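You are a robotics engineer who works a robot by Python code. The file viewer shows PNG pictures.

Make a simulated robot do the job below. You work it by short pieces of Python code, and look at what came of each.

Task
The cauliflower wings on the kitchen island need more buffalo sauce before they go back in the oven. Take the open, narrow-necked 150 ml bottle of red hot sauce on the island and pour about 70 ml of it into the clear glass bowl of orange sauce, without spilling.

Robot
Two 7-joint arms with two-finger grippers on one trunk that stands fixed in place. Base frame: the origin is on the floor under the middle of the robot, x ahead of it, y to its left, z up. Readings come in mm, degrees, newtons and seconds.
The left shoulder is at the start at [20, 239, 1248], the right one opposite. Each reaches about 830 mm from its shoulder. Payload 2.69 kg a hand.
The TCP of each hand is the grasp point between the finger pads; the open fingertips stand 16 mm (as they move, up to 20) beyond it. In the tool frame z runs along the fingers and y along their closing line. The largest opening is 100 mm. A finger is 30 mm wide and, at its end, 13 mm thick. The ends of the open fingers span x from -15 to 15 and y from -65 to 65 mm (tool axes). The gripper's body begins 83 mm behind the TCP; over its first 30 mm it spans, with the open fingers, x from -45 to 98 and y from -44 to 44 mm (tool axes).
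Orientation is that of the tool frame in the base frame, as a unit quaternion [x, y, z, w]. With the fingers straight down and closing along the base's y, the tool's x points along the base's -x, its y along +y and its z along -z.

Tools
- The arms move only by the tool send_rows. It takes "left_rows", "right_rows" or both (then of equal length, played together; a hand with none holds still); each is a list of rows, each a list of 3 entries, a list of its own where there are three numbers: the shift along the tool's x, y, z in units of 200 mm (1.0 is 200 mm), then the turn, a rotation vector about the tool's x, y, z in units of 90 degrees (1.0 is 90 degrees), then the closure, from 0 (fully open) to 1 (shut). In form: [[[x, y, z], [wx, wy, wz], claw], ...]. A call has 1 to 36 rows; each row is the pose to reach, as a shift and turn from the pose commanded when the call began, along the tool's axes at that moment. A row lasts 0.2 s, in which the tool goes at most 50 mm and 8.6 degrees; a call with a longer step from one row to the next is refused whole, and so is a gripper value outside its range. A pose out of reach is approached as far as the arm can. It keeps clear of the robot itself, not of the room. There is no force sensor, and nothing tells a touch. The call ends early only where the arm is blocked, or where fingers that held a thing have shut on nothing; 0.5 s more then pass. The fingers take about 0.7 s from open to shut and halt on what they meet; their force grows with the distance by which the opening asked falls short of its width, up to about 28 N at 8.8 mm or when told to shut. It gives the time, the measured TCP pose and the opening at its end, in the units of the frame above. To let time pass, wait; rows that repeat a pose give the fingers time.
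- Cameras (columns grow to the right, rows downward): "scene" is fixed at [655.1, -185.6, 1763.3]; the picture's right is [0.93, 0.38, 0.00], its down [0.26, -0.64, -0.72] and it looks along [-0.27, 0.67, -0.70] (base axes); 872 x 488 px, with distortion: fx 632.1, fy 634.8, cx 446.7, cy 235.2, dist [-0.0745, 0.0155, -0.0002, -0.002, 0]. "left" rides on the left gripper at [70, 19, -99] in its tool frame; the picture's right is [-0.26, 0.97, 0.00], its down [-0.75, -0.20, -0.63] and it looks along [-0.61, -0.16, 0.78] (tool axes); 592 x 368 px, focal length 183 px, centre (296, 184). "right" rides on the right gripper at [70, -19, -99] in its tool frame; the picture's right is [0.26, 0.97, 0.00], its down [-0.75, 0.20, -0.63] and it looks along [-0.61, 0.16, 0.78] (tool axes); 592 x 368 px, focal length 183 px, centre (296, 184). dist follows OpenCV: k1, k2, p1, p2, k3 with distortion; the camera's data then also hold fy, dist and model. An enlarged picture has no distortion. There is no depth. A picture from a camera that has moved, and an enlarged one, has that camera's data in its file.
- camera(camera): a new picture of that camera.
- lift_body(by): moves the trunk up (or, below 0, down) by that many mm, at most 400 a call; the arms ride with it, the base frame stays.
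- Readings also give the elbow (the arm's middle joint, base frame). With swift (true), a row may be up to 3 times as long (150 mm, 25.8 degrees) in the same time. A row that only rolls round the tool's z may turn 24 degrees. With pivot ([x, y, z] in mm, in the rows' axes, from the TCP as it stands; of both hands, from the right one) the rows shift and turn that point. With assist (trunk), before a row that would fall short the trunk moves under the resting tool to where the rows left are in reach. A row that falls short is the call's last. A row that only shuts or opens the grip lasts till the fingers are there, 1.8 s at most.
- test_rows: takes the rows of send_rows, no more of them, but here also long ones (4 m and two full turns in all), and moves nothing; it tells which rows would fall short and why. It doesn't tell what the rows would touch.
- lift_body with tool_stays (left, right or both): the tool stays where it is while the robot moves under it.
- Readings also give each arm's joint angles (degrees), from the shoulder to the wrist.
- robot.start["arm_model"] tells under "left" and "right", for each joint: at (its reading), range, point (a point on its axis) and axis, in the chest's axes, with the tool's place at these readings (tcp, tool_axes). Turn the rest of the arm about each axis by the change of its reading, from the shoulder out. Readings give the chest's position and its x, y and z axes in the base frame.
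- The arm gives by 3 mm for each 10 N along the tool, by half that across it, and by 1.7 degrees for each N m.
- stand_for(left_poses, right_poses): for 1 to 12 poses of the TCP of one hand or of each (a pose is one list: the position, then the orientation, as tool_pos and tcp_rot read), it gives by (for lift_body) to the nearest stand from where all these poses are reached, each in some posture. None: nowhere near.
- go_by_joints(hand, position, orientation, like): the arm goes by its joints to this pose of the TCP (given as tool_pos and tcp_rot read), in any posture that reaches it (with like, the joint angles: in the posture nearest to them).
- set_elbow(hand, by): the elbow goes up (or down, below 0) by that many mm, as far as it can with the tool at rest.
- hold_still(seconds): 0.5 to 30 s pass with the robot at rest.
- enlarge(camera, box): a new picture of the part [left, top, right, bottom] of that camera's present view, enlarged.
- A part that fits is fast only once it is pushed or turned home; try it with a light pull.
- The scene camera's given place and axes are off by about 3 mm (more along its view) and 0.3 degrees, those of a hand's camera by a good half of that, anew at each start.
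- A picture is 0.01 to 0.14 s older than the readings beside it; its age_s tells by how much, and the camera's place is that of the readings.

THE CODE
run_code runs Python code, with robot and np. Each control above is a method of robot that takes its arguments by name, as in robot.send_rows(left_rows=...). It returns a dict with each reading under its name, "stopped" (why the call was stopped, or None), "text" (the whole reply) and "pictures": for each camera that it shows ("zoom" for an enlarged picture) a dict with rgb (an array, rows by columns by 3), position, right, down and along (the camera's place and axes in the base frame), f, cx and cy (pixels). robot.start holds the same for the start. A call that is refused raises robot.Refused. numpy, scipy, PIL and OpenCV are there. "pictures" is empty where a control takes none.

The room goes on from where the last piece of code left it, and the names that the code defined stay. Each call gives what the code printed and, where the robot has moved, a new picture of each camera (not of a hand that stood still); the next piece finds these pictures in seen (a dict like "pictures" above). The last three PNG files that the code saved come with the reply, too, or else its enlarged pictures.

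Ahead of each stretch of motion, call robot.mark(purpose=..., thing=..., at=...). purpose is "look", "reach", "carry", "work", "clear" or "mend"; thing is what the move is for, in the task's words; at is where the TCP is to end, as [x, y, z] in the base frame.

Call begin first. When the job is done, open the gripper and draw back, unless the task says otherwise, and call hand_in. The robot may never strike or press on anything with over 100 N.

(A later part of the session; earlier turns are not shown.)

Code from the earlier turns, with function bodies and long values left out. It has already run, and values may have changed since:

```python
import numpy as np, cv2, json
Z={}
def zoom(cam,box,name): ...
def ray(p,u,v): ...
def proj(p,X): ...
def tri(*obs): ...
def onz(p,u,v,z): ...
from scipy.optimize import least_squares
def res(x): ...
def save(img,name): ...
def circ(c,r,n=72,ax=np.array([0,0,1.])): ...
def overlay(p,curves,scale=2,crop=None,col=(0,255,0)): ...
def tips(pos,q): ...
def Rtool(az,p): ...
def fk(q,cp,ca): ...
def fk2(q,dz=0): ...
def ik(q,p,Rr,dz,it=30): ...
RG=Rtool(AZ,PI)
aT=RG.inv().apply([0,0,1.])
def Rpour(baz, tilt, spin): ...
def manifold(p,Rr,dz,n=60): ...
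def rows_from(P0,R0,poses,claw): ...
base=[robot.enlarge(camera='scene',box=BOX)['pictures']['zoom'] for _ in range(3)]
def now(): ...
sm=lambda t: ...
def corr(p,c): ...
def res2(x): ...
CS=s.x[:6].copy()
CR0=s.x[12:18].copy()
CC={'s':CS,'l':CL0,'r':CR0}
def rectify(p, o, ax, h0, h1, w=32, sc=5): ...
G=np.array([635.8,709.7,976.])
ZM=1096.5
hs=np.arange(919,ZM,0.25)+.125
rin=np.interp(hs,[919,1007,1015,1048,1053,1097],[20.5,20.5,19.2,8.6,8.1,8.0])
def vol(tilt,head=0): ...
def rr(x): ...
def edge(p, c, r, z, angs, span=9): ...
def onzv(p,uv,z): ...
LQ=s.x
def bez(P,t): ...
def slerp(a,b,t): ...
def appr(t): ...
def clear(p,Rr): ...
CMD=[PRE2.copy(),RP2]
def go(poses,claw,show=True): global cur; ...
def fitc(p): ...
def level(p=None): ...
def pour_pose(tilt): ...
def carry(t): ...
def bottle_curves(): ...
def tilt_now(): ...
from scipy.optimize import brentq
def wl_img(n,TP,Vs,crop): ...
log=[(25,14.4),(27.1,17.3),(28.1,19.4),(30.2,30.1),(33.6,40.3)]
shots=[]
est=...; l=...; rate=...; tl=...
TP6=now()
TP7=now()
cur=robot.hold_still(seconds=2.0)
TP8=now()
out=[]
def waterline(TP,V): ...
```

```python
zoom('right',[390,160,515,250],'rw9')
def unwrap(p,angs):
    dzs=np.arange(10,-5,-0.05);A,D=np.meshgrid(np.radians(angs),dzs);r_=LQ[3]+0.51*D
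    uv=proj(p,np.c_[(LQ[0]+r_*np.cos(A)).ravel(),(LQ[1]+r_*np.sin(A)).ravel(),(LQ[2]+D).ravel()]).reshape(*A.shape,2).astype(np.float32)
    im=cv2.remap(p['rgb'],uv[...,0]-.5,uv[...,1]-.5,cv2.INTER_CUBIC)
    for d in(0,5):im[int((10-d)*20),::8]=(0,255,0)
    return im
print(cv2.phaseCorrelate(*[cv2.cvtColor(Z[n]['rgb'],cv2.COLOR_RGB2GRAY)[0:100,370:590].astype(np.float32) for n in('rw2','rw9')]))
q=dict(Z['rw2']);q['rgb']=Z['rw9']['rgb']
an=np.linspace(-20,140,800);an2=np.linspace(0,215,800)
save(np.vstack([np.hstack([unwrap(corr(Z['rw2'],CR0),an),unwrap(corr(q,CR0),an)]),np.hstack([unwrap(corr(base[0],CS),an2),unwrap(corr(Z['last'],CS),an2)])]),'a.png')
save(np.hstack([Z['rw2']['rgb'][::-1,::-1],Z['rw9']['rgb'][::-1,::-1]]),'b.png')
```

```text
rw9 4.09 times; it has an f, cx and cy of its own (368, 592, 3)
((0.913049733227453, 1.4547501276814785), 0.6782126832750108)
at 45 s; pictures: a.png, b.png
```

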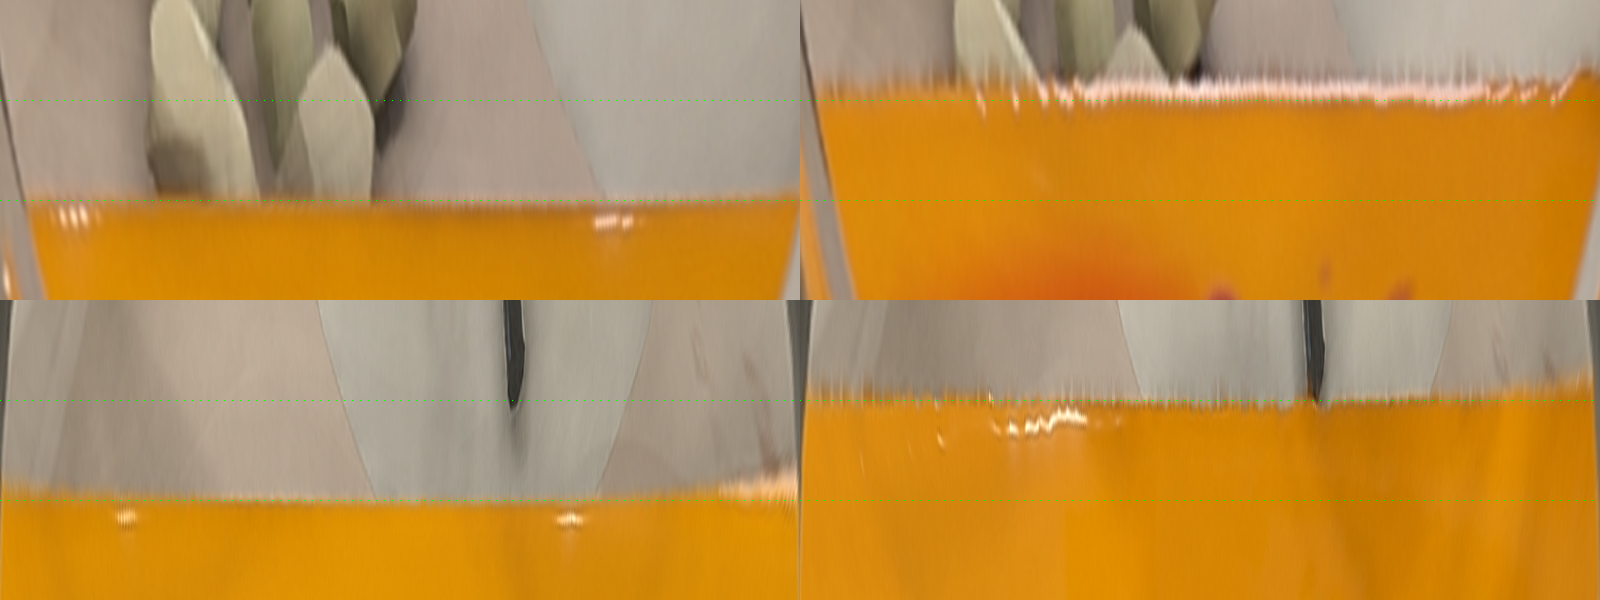

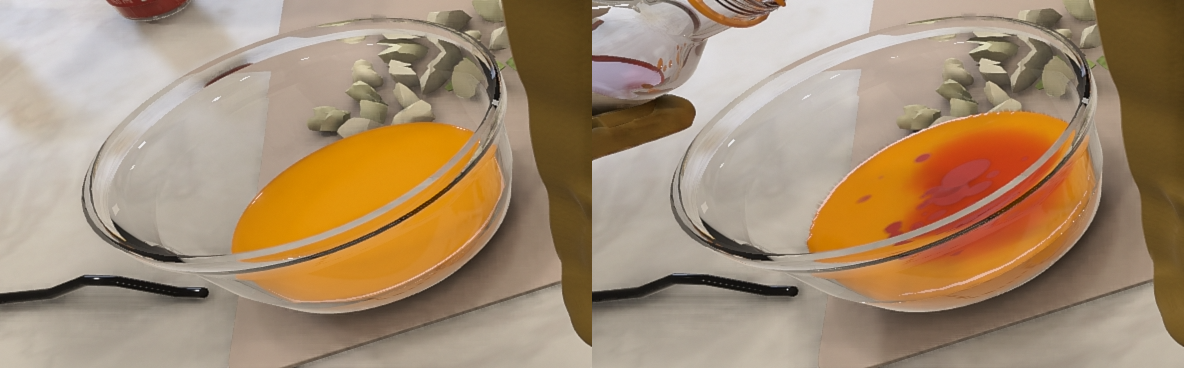

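```python
poses=[carry(1-sm(t)) for t in np.linspace(0,1,27)[1:]]
poses[-1]=(G-[0,0,0.7],RG)
t=robot.test_rows(left_rows=rows_from(CMD[0],CMD[1],poses,1.0))['text'];print(t)
if 'every row' in t:
    robot.mark(purpose='carry',thing='bottle of red hot sauce',at=[float(v) for v in G])
    go(poses,1.0)
    zoom('scene',[560,158,700,265],'sb6');zoom('left',[100,5,490,250],'lb6')
    cv=[circ([G[0],G[1],z],r) for z,r in((914,23),(1001,23),(1096.5,10.5))]
    save(overlay(corr(Z['sb6'],CS),cv,1),'a.png');save(np.hstack([Z['lb5']['rgb'],Z['lb6']['rgb']]),'b.png')
```

```text
every row is in reach
t 50.8 stopped None pos [634.9 708.8 977.8] err [-0.9 -0.9  2.5] [-0.08  0.18 -0.22] w 41.7 [118.9, 50.3, 12.3, 60.2, 14.5, 26.2, 134.6] [219.8, 480.4, 1172.6] [19.0, -0.5, 1097.3]
sb6 4.51 times; it has an f, cx and cy of its own (487, 872, 3)
lb6 1.50 times; it has an f, cx and cy of its own (368, 592, 3)
at 51 s; pictures: scene, left, a.png, b.png
```

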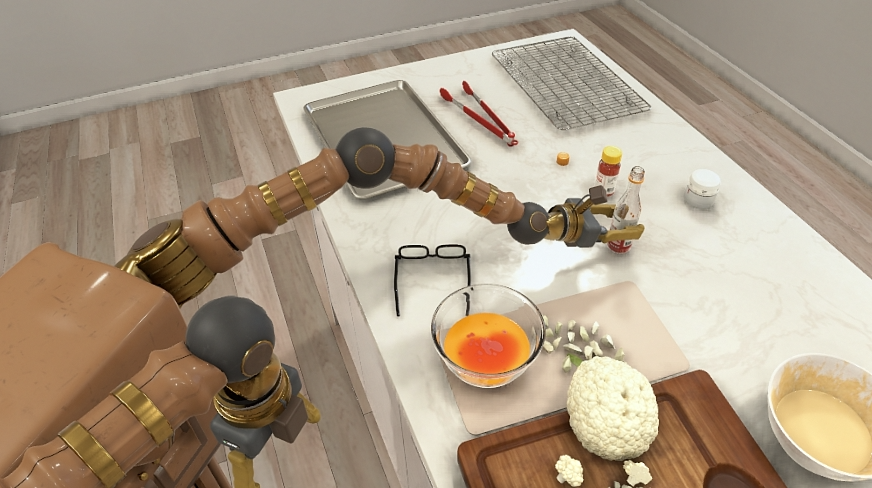

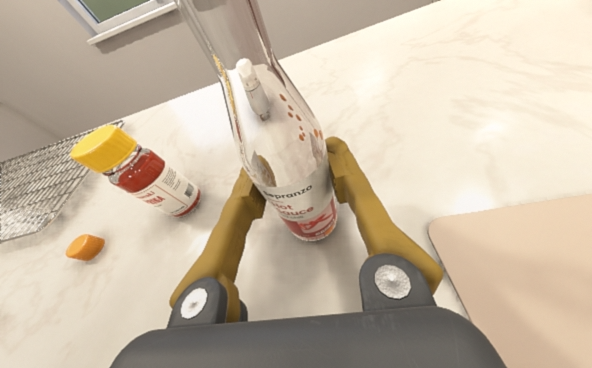

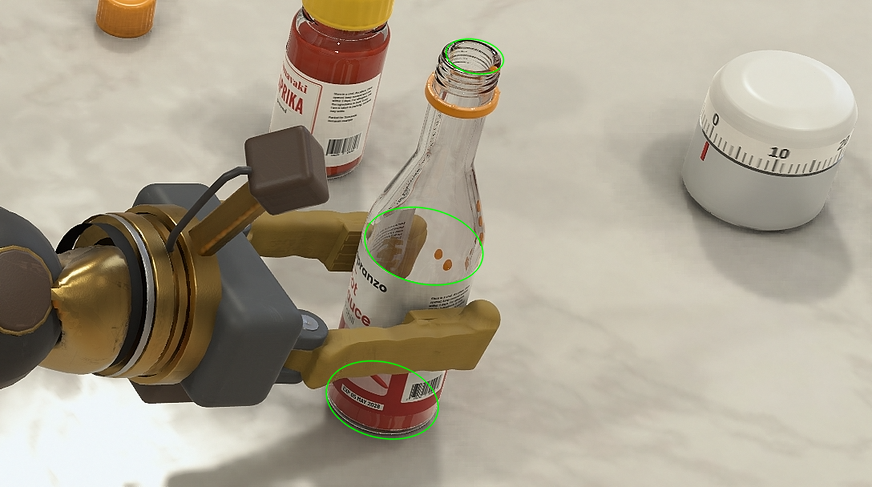

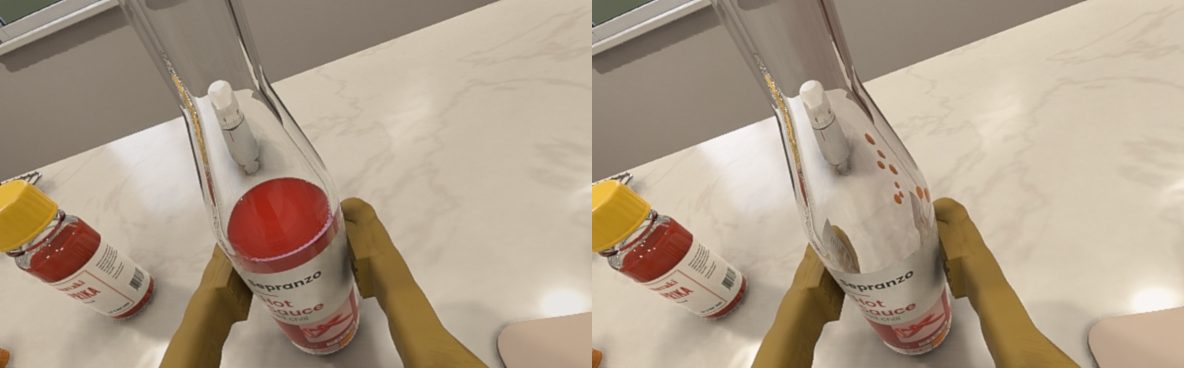

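```python
robot.mark(purpose='clear',thing='bottle of red hot sauce',at=[float(v) for v in appr(0)[0]])
poses=[(CMD[0],RG)]+[appr(1-sm(t)) for t in np.linspace(0,1,11)[1:]]
go(poses,[0.25]+[0]*10)
print(level())
zoom('scene',[560,158,700,265],'sb7');zoom('scene',[370,215,690,440],'sall');zoom('left',[200,50,400,185],'lb7')
```

```text
t 53.9 stopped None pos [ 536.7  624.5 1085.2] err [0.4 0.1 0.1] [ 0.06  0.02 -0.09] w 99.3 [164.9, 46.6, -12.2, 100.8, 33.0, 37.3, 117.4] [106.3, 477.9, 1300.5] [19.0, -0.3, 1096.9]
(np.float64(67.4), np.float64(4.94), np.float64(2.51), 70)
sb7 4.51 times; it has an f, cx and cy of its own (487, 872, 3)
sall 2.13 times; it has an f, cx and cy of its own (487, 872, 3)
lb7 2.73 times; it has an f, cx and cy of its own (368, 592, 3)
at 54 s; pictures: scene, left, 128_zoom.png, 129_zoom.png, 130_zoom.png
```

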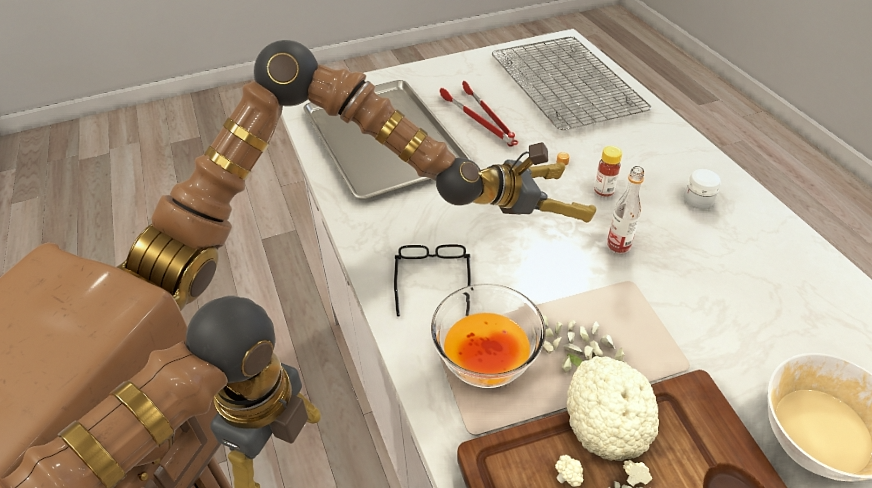

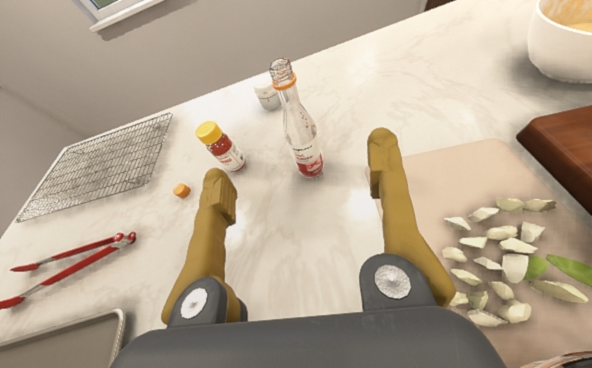

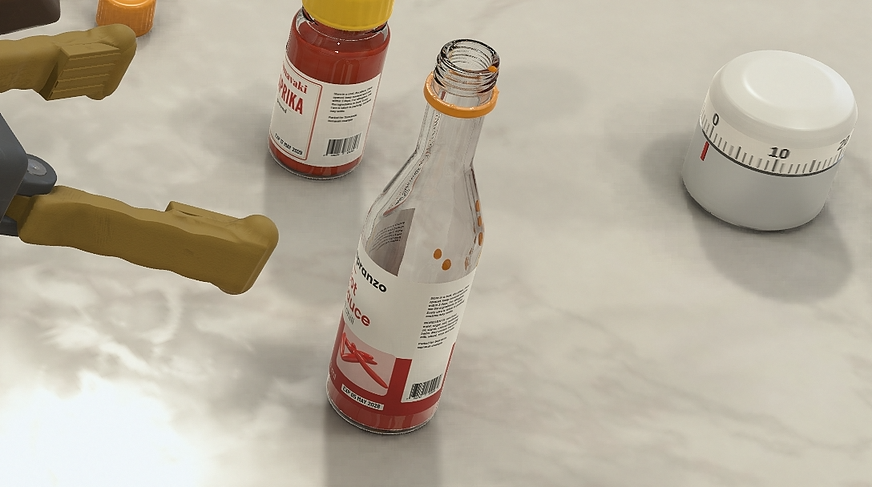

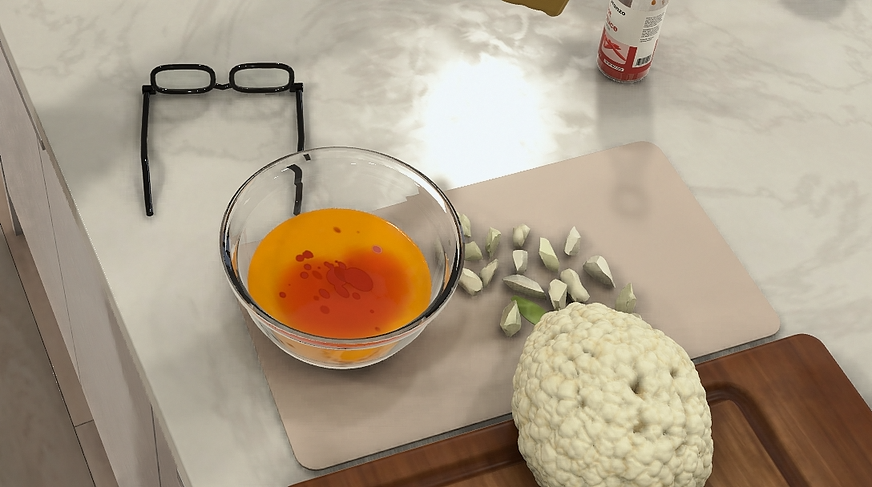

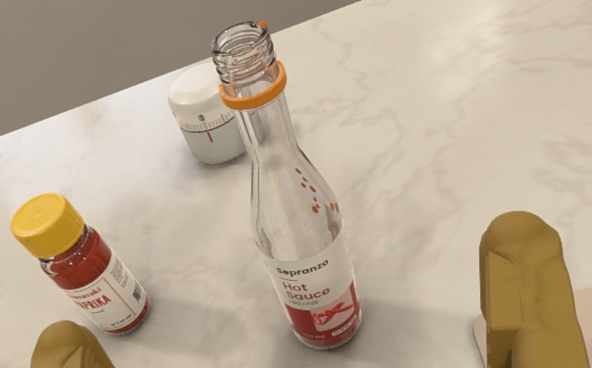

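Request:
hand_in()

```text
Handed in.
```

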